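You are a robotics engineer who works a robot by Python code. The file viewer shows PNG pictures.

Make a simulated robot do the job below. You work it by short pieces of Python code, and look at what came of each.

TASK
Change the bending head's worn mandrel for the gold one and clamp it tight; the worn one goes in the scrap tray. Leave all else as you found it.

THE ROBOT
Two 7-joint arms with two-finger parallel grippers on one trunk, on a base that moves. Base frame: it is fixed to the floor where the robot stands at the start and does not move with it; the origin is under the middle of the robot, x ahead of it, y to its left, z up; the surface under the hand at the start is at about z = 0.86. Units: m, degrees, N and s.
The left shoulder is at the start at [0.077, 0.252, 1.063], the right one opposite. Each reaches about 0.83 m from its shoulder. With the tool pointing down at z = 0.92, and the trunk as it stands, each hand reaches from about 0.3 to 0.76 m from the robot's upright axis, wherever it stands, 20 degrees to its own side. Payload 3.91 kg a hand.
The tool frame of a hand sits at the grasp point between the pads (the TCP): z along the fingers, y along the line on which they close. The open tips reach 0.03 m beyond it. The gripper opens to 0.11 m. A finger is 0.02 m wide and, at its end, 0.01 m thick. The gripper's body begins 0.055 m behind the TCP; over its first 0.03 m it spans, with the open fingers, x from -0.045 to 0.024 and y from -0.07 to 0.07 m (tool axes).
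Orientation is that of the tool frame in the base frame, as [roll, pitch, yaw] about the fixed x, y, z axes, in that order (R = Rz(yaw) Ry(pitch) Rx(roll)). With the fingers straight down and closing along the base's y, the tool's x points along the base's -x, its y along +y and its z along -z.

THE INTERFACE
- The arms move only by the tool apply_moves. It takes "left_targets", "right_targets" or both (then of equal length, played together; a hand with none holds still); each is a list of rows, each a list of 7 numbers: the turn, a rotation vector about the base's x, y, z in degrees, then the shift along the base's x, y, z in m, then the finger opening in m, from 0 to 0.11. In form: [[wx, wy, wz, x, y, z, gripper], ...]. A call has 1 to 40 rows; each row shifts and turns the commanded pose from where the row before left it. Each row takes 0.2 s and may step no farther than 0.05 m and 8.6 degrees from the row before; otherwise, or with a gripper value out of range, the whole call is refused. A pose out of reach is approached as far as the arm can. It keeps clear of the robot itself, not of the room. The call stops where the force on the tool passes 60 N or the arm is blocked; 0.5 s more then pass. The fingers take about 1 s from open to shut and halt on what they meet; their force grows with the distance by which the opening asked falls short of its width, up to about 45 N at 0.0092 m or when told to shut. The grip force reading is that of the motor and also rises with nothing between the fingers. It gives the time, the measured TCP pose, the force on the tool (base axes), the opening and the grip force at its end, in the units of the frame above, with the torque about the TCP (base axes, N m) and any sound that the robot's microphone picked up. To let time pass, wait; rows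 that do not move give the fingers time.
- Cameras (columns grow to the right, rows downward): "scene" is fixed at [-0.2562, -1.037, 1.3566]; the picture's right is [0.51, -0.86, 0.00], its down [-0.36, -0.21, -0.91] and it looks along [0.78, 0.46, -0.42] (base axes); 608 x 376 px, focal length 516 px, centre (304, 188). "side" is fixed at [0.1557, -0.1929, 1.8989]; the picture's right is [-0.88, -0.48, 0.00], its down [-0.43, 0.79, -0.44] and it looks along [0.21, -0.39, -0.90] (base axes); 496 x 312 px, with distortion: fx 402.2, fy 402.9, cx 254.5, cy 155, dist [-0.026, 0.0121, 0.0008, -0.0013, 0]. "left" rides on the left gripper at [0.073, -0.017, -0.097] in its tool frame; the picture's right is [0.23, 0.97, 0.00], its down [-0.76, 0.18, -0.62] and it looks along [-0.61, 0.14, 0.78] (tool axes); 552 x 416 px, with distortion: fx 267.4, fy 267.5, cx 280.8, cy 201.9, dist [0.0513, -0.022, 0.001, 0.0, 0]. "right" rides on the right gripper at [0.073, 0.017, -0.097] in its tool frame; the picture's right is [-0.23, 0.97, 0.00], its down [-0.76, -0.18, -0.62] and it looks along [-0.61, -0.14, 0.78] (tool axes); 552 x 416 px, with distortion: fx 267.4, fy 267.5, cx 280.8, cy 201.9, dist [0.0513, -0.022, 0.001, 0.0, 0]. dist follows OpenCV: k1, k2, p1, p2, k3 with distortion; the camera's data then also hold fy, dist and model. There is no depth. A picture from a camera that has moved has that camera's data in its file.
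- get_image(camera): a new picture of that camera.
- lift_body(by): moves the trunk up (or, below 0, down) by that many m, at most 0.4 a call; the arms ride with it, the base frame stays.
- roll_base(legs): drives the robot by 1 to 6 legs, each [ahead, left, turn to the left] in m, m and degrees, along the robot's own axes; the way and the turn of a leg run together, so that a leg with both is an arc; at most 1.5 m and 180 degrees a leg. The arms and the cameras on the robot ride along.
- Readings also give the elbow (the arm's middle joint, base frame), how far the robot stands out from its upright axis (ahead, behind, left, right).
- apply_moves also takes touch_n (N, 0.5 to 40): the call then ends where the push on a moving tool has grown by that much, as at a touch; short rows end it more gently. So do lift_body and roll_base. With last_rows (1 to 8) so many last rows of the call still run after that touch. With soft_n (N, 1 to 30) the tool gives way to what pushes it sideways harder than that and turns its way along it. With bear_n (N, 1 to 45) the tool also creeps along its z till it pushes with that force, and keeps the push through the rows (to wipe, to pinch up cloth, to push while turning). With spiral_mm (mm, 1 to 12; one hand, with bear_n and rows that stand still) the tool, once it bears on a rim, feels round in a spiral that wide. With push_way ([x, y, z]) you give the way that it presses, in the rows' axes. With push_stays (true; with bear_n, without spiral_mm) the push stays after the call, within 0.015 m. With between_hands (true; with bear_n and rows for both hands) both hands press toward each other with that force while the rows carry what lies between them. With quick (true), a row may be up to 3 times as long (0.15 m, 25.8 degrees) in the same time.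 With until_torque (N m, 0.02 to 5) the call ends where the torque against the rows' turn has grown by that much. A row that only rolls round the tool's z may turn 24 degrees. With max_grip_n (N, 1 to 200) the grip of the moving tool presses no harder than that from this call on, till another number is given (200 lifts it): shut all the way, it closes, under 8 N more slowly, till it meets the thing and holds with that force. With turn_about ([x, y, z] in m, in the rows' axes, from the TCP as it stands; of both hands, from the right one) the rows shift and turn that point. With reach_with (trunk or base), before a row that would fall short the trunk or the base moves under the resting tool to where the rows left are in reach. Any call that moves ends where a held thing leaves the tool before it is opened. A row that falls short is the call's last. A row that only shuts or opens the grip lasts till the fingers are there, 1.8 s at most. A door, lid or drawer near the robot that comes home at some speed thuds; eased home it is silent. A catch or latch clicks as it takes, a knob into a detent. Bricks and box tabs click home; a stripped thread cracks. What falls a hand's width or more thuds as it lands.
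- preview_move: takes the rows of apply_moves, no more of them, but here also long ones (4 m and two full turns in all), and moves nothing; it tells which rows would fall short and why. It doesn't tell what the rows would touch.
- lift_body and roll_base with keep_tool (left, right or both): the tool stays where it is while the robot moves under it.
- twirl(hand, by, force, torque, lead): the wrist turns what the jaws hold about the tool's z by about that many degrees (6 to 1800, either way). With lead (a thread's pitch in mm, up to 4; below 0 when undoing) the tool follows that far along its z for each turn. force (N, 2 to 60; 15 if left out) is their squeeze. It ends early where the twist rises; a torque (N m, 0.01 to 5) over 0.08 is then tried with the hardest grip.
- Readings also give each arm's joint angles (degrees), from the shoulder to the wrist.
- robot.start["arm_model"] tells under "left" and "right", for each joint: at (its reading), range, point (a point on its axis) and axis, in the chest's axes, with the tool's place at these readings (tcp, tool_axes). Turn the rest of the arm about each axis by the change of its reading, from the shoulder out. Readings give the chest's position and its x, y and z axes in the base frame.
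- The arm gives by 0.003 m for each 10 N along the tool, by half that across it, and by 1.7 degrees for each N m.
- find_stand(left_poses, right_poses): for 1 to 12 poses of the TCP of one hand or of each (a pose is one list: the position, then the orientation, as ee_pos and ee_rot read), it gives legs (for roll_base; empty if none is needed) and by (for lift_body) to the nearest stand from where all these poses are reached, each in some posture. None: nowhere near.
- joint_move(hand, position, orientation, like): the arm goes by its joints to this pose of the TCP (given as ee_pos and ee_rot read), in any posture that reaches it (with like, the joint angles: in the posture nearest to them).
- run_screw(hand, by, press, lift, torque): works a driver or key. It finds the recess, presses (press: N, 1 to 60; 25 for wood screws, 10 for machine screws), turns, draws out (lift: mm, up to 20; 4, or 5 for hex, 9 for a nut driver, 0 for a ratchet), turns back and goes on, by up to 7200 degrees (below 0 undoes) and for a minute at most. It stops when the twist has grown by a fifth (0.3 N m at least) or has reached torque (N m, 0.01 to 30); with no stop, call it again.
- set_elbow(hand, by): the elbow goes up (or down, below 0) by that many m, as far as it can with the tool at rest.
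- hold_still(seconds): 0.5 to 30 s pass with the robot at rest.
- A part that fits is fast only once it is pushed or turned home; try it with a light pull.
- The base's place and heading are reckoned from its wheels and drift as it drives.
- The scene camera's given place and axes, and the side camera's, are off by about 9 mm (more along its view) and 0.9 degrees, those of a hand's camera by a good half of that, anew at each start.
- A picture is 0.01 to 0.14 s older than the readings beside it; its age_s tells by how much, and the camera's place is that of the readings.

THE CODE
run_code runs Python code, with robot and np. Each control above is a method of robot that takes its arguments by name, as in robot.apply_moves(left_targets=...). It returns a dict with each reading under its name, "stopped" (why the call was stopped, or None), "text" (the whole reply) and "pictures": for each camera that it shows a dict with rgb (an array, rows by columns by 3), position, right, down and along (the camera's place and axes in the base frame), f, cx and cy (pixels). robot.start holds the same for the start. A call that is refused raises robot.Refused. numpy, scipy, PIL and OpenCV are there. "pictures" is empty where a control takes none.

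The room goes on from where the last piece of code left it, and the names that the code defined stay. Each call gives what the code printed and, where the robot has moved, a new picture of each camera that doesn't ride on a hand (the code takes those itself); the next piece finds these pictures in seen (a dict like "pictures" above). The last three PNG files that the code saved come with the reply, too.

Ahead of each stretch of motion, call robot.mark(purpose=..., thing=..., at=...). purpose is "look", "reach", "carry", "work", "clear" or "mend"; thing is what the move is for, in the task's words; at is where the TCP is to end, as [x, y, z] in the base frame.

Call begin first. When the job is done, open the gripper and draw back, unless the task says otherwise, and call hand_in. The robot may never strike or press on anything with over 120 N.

Request:
begin()

```text
The code runs in /workdir/runs/start0.
clock: 0.0
left_ee_pos: [0.4321, -0.014, 1.0918]
left_ee_rot: [180.0, 0.1, 180.0]
left_ft_force: [-0.2, 0.2, -0.9]
left_ft_torque: [0.0, 0.02, 0.03]
left_width: 0.1099
left_finger_force: 0.0
left_joint angles: [134.5, 6.2, -65.6, 90.1, 103.6, -115.2, 89.6]
left_elbow: [0.4017, 0.2598, 1.1453]
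right_ee_pos: [0.3638, -0.3767, 1.1725]
right_ee_rot: [180.0, -0.1, 180.0]
right_ft_force: [1.2, 0.1, 0.9]
right_ft_torque: [0.01, -0.01, 0.0]
right_width: 0.1102
right_finger_force: 0.0
right_joint angles: [29.0, 123.0, 36.0, 106.3, -47.6, 106.1, -145.6]
right_elbow: [0.11, -0.5202, 1.2596]
trunk travel left (down, up): [-0.326, 0.188]
robot x, y, heading: [0.0013, 0.0003, -0.0]
stands out: [0.488, 0.311, 0.328, 0.602]
chest position: [0.0612, -0.0001, 1.0731]
chest axes: [[0.8462, 0.0, -0.5328], [0.0, 1.0, 0.0], [0.5328, 0.0, 0.8462]]
at 0 s; pictures: scene, side
```

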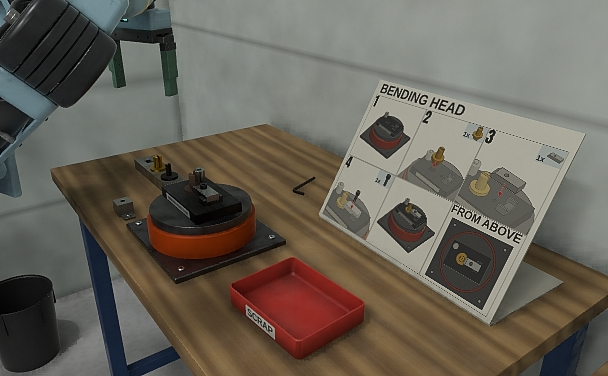

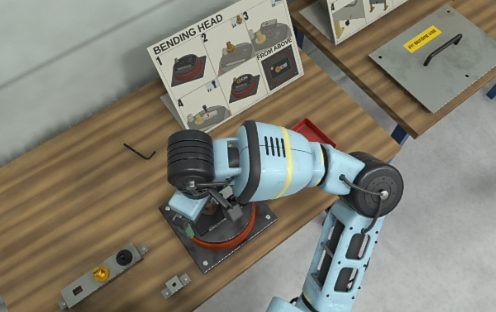

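```python
from PIL import Image
import cv2, json
print(robot.start.keys())
def save(p, name, s=2, box=None):
    im = Image.fromarray(p['rgb'] if isinstance(p,dict) else p)
    if box: im = im.crop(box)
    im = im.resize((int(im.width*s), int(im.height*s)), Image.LANCZOS)
    im.save(name)
pics={}
for c in ['scene','side','left','right']:
    r = robot.get_image(camera=c)
    print(r.keys())
    pics[c]=r['pictures'][c]
    print({k:v for k,v in pics[c].items() if k!='rgb'})
save(pics['scene'],'scene.png',3)
save(pics['left'],'left.png',2)
save(pics['right'],'right.png',2)
print(robot.start['arm_model'])
```

```text
dict_keys(['stopped', 'text', 'clock', 'left_ee_pos', 'left_ee_rot', 'left_ft_force', 'left_ft_torque', 'left_width', 'left_finger_force', 'left_joint angles', 'left_elbow', 'right_ee_pos', 'right_ee_rot', 'right_ft_force', 'right_ft_torque', 'right_width', 'right_finger_force', 'right_joint angles', 'right_elbow', 'trunk travel left (down, up)', 'robot x, y, heading', 'stands out', 'chest position', 'chest axes', 'pictures', 'arm_model'])
dict_keys(['stopped', 'text', 'taken', 'pictures'])
{'position': array([-0.2562, -1.037 ,  1.3566]), 'right': array([ 0.5079, -0.8614,  0.    ]), 'down': array([-0.3601, -0.2123, -0.9085]), 'along': array([ 0.7826,  0.4614, -0.418 ]), 'f': 516.5, 'cx': 304.0, 'cy': 188.0, 'age_s': 0.048}
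dict_keys(['stopped', 'text', 'taken', 'pictures'])
{'position': array([ 0.1557, -0.1929,  1.8989]), 'right': array([-0.876 , -0.4823,  0.    ]), 'down': array([-0.4323,  0.785 , -0.4437]), 'along': array([ 0.214 , -0.3887, -0.8962]), 'f': 402.2, 'cx': 254.5, 'cy': 155.0, 'fy': 402.9, 'dist': array([-0.026 ,  0.0121,  0.0008, -0.0013,  0.    ]), 'model': 'radial', 'age_s': 0.047}
dict_keys(['stopped', 'text', 'taken', 'pictures'])
{'position': array([ 0.3581, -0.0329,  1.1903]), 'right': array([-2.296e-01,  9.733e-01,  5.000e-04]), 'down': array([0.7608, 0.1792, 0.6237]), 'along': array([ 0.607 ,  0.1437, -0.7816]), 'f': 267.4, 'cx': 280.8, 'cy': 201.9, 'fy': 267.5, 'dist': array([ 0.0513, -0.022 ,  0.001 ,  0.    ,  0.    ]), 'model': 'radial', 'age_s': 0.045}
dict_keys(['stopped', 'text', 'taken', 'pictures'])
{'position': array([ 0.2904, -0.3579,  1.2703]), 'right': array([ 0.2278,  0.9738, -0.0015]), 'down': array([ 0.7613, -0.1771,  0.6236]), 'along': array([ 0.607 , -0.1432, -0.7818]), 'f': 267.4, 'cx': 280.8, 'cy': 201.9, 'fy': 267.5, 'dist': array([ 0.0513, -0.022 ,  0.001 ,  0.    ,  0.    ]), 'model': 'radial', 'age_s': 0.034}
{'left': {'at': [134.53, 6.23, -65.6, 90.07, 103.59, -115.17, 89.59], 'range': [[-66.0, 170.0], [-23.0, 147.0], [-147.0, 147.0], [2.0, 144.0], [-164.0, 164.0], [-115.0, 115.0], [-172.0, 172.0]], 'point': [[0.02, 0.182, 0.0], [0.02, 0.252, 0.0], [0.0908, 0.2628, 0.0696], [0.2493, 0.261, 0.2429], [0.2489, 0.1752, 0.2995], [0.2029, -0.014, 0.3753], [0.2322, -0.0139, 0.3288]], 'axis': [[0.0, -1.0, 0.0], [-0.7012, 0.0, 0.7129], [-0.7087, -0.1085, -0.6971], [0.6706, -0.4106, -0.6178], [0.2201, 0.9055, -0.3629], [-0.8462, -0.0079, -0.5329], [-0.5329, -0.001, 0.8462]], 'slides': [False, False, False, False, False, False, False], 'tcp': [0.3042, -0.0138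, 0.2145], 'tool_axes': [[-0.8462, -0.0006, -0.5329], [-0.0011, 1.0, 0.0005], [0.5329, 0.001, -0.8462]]}, 'right': {'at': [29.01, 123.02, 36.03, 106.28, -47.61, 106.06, -145.63], 'range': [[-66.0, 170.0], [-23.0, 147.0], [-147.0, 147.0], [2.0, 144.0], [-164.0, 164.0], [-115.0, 115.0], [-172.0, 172.0]], 'point': [[0.02, -0.182, 0.0], [0.02, -0.252, 0.0], [-0.0064, -0.3357, 0.0476], [-0.0539, -0.5214, 0.1833], [-0.0061, -0.4895, 0.2685], [0.1032, -0.3761, 0.4058], [0.1325, -0.3761, 0.3592]], 'axis': [[0.0, -1.0, 0.0], [-0.8745, 0.0, -0.4849], [-0.2643, -0.8384, 0.4766], [-0.8432, 0.4407, 0.3077], [0.5234, 0.5427, 0.6569], [-0.4781, 0.8252, -0.3009], [0.533, 0.0003, -0.8461]], 'slides': [False, False, False, False, False, False, False], 'tcp': [0.2045, -0.3761, 0.245], 'tool_axes': [[-0.8461, -0.0005, -0.533], [-0.0005, 1.0, 0.0], [0.533, 0.0003, -0.8461]]}}
at 0 s; pictures: scene.png, left.png, right.png
```

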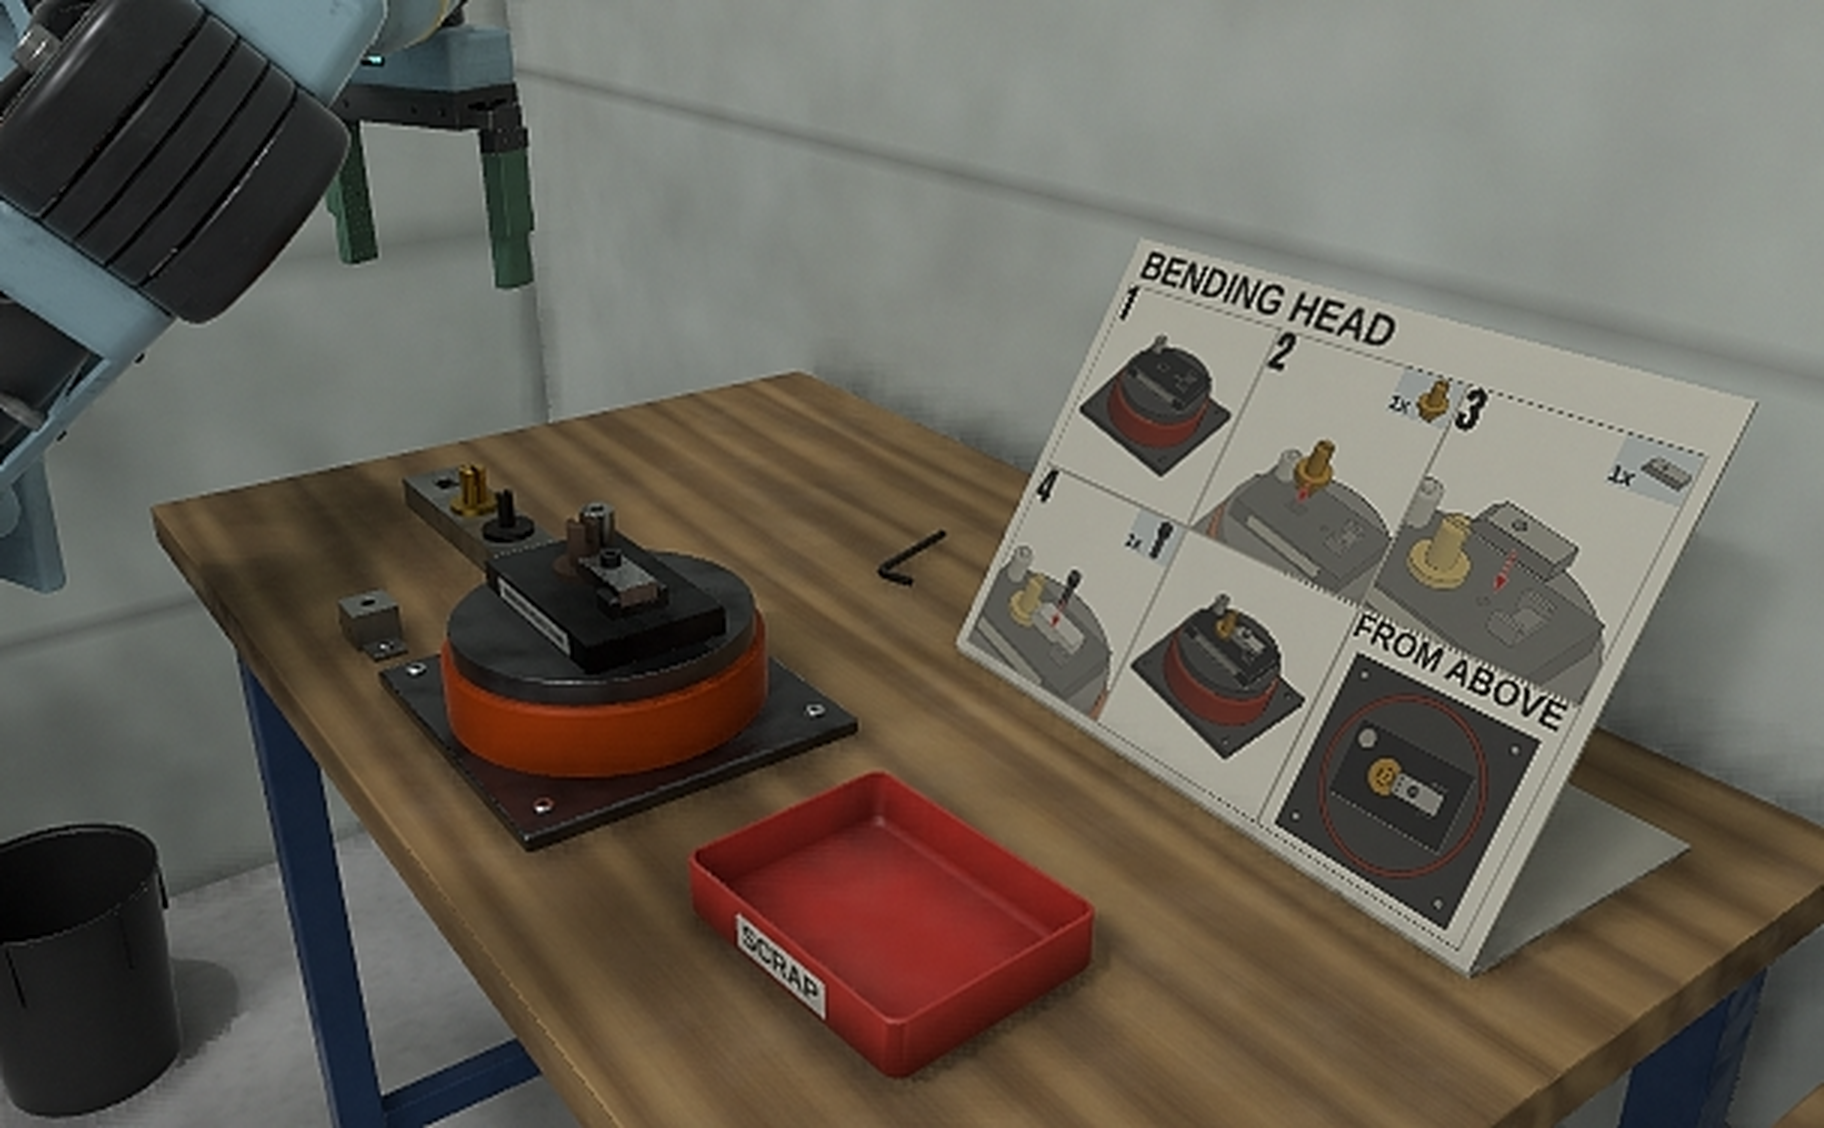

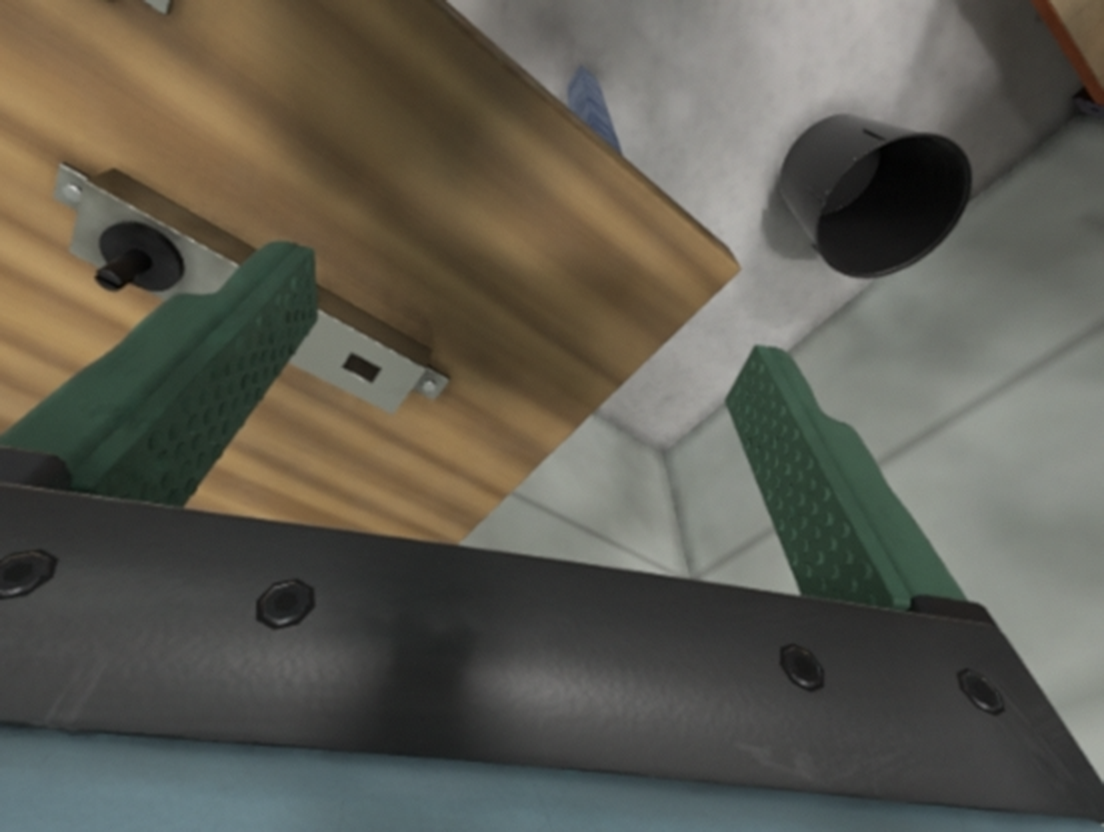

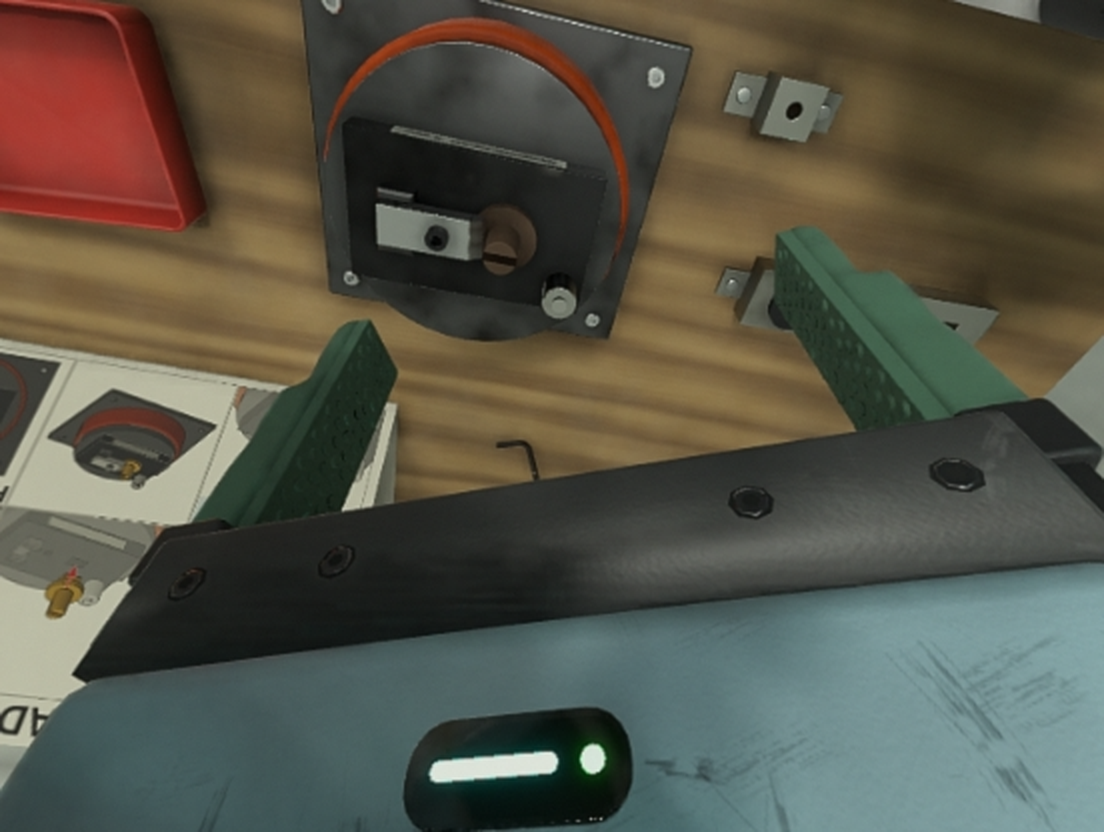

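```python
def avg(c,n=12):
    ps=[robot.get_image(camera=c)['pictures'][c] for i in range(n)]
    p=dict(ps[-1]); p['rgb']=np.clip(np.mean([q['rgb'].astype(float) for q in ps],0)+0.5,0,255).astype(np.uint8)
    return p
P0={c:avg(c) for c in ['scene','side','left','right']}
save(P0['scene'],'a.png',6,(310,70,600,335))
save(P0['scene'],'b.png',8,(100,135,330,295))
save(P0['side'],'c.png',3.5)
```

```text
at 0 s; pictures: a.png, b.png, c.png
```

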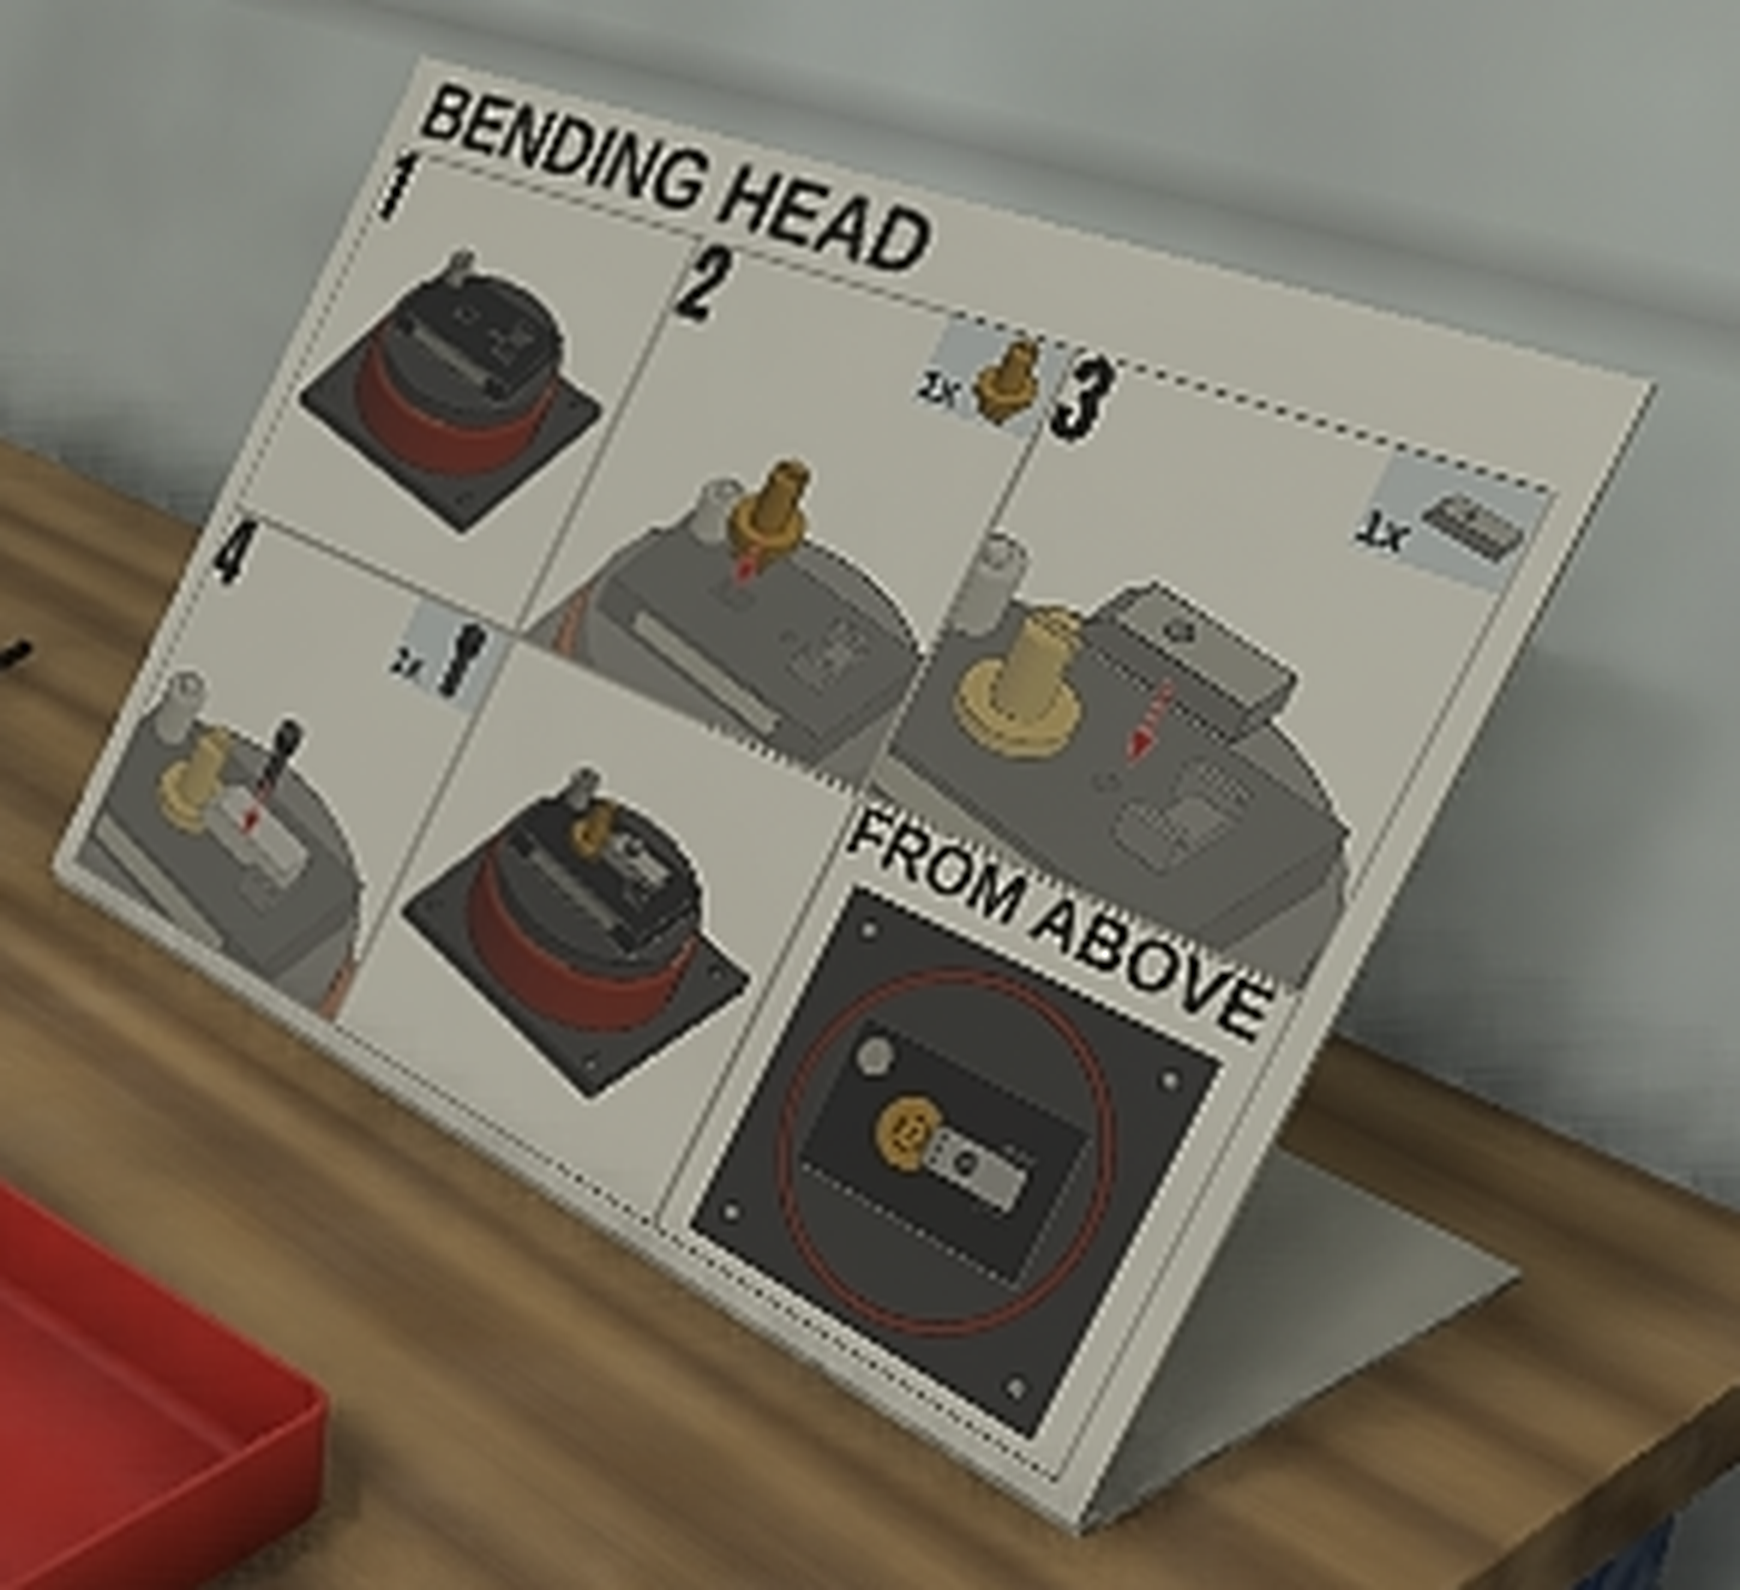

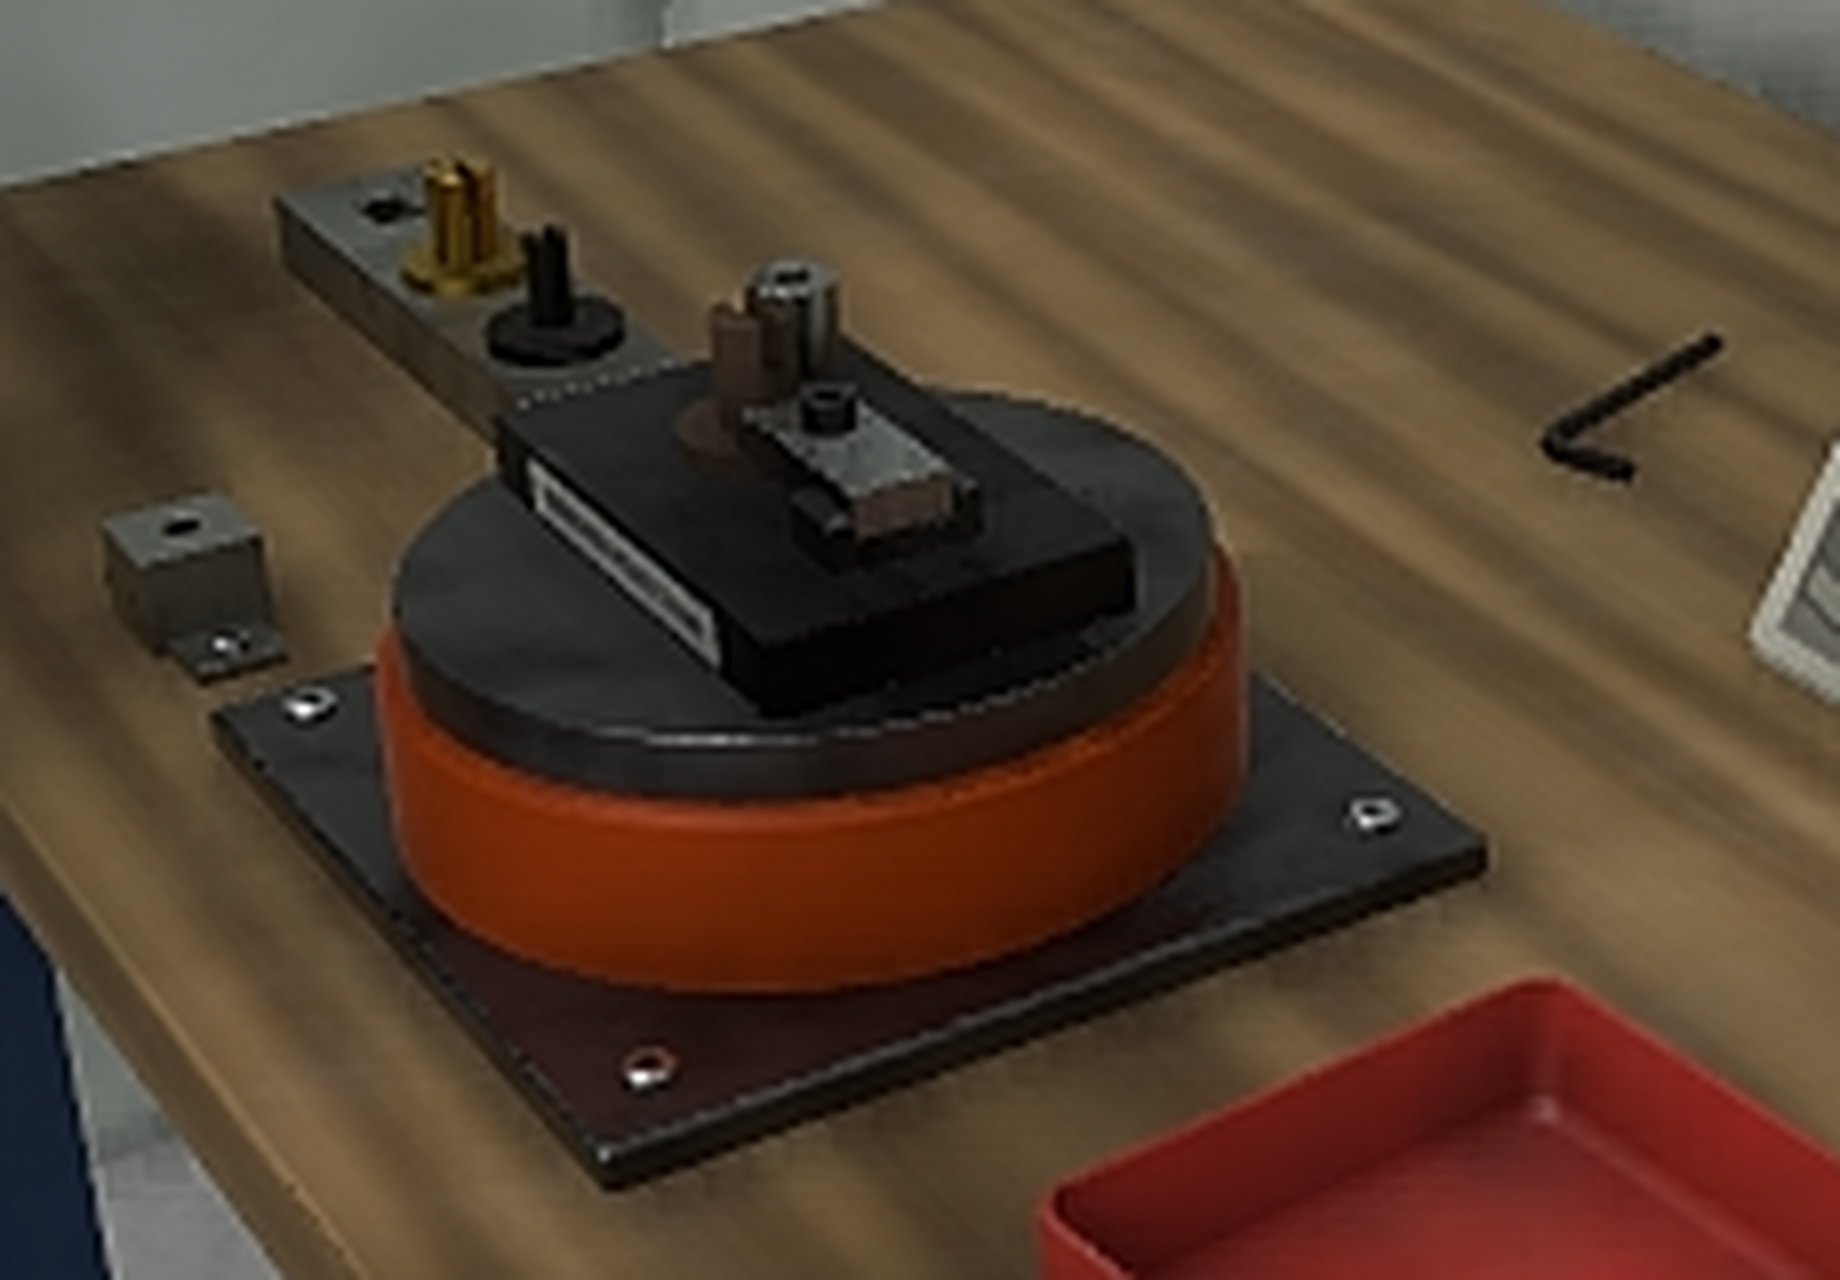

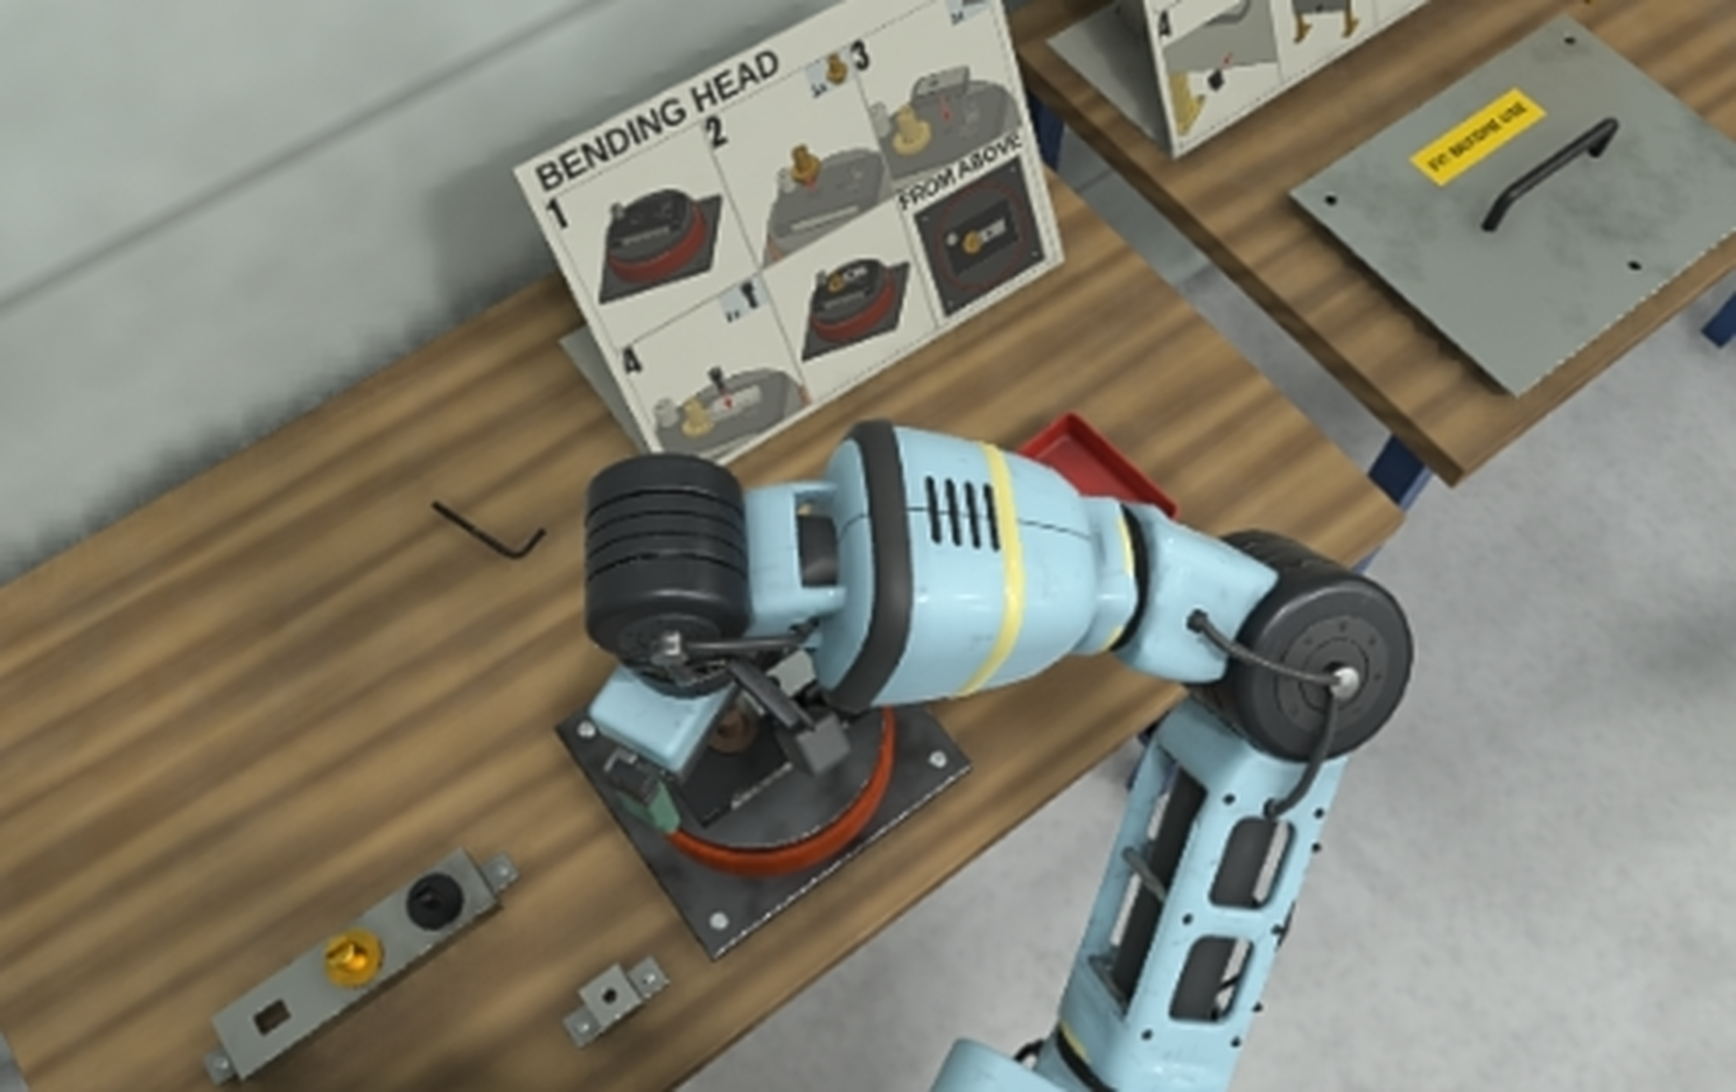

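```python
save(P0['right'],'a.png',9,(150,40,330,190))
save(P0['left'],'b.png',7,(15,65,240,220))
save(P0['side'],'c.png',9,(50,130,210,312))
```

```text
at 0 s; pictures: a.png, b.png, c.png
```

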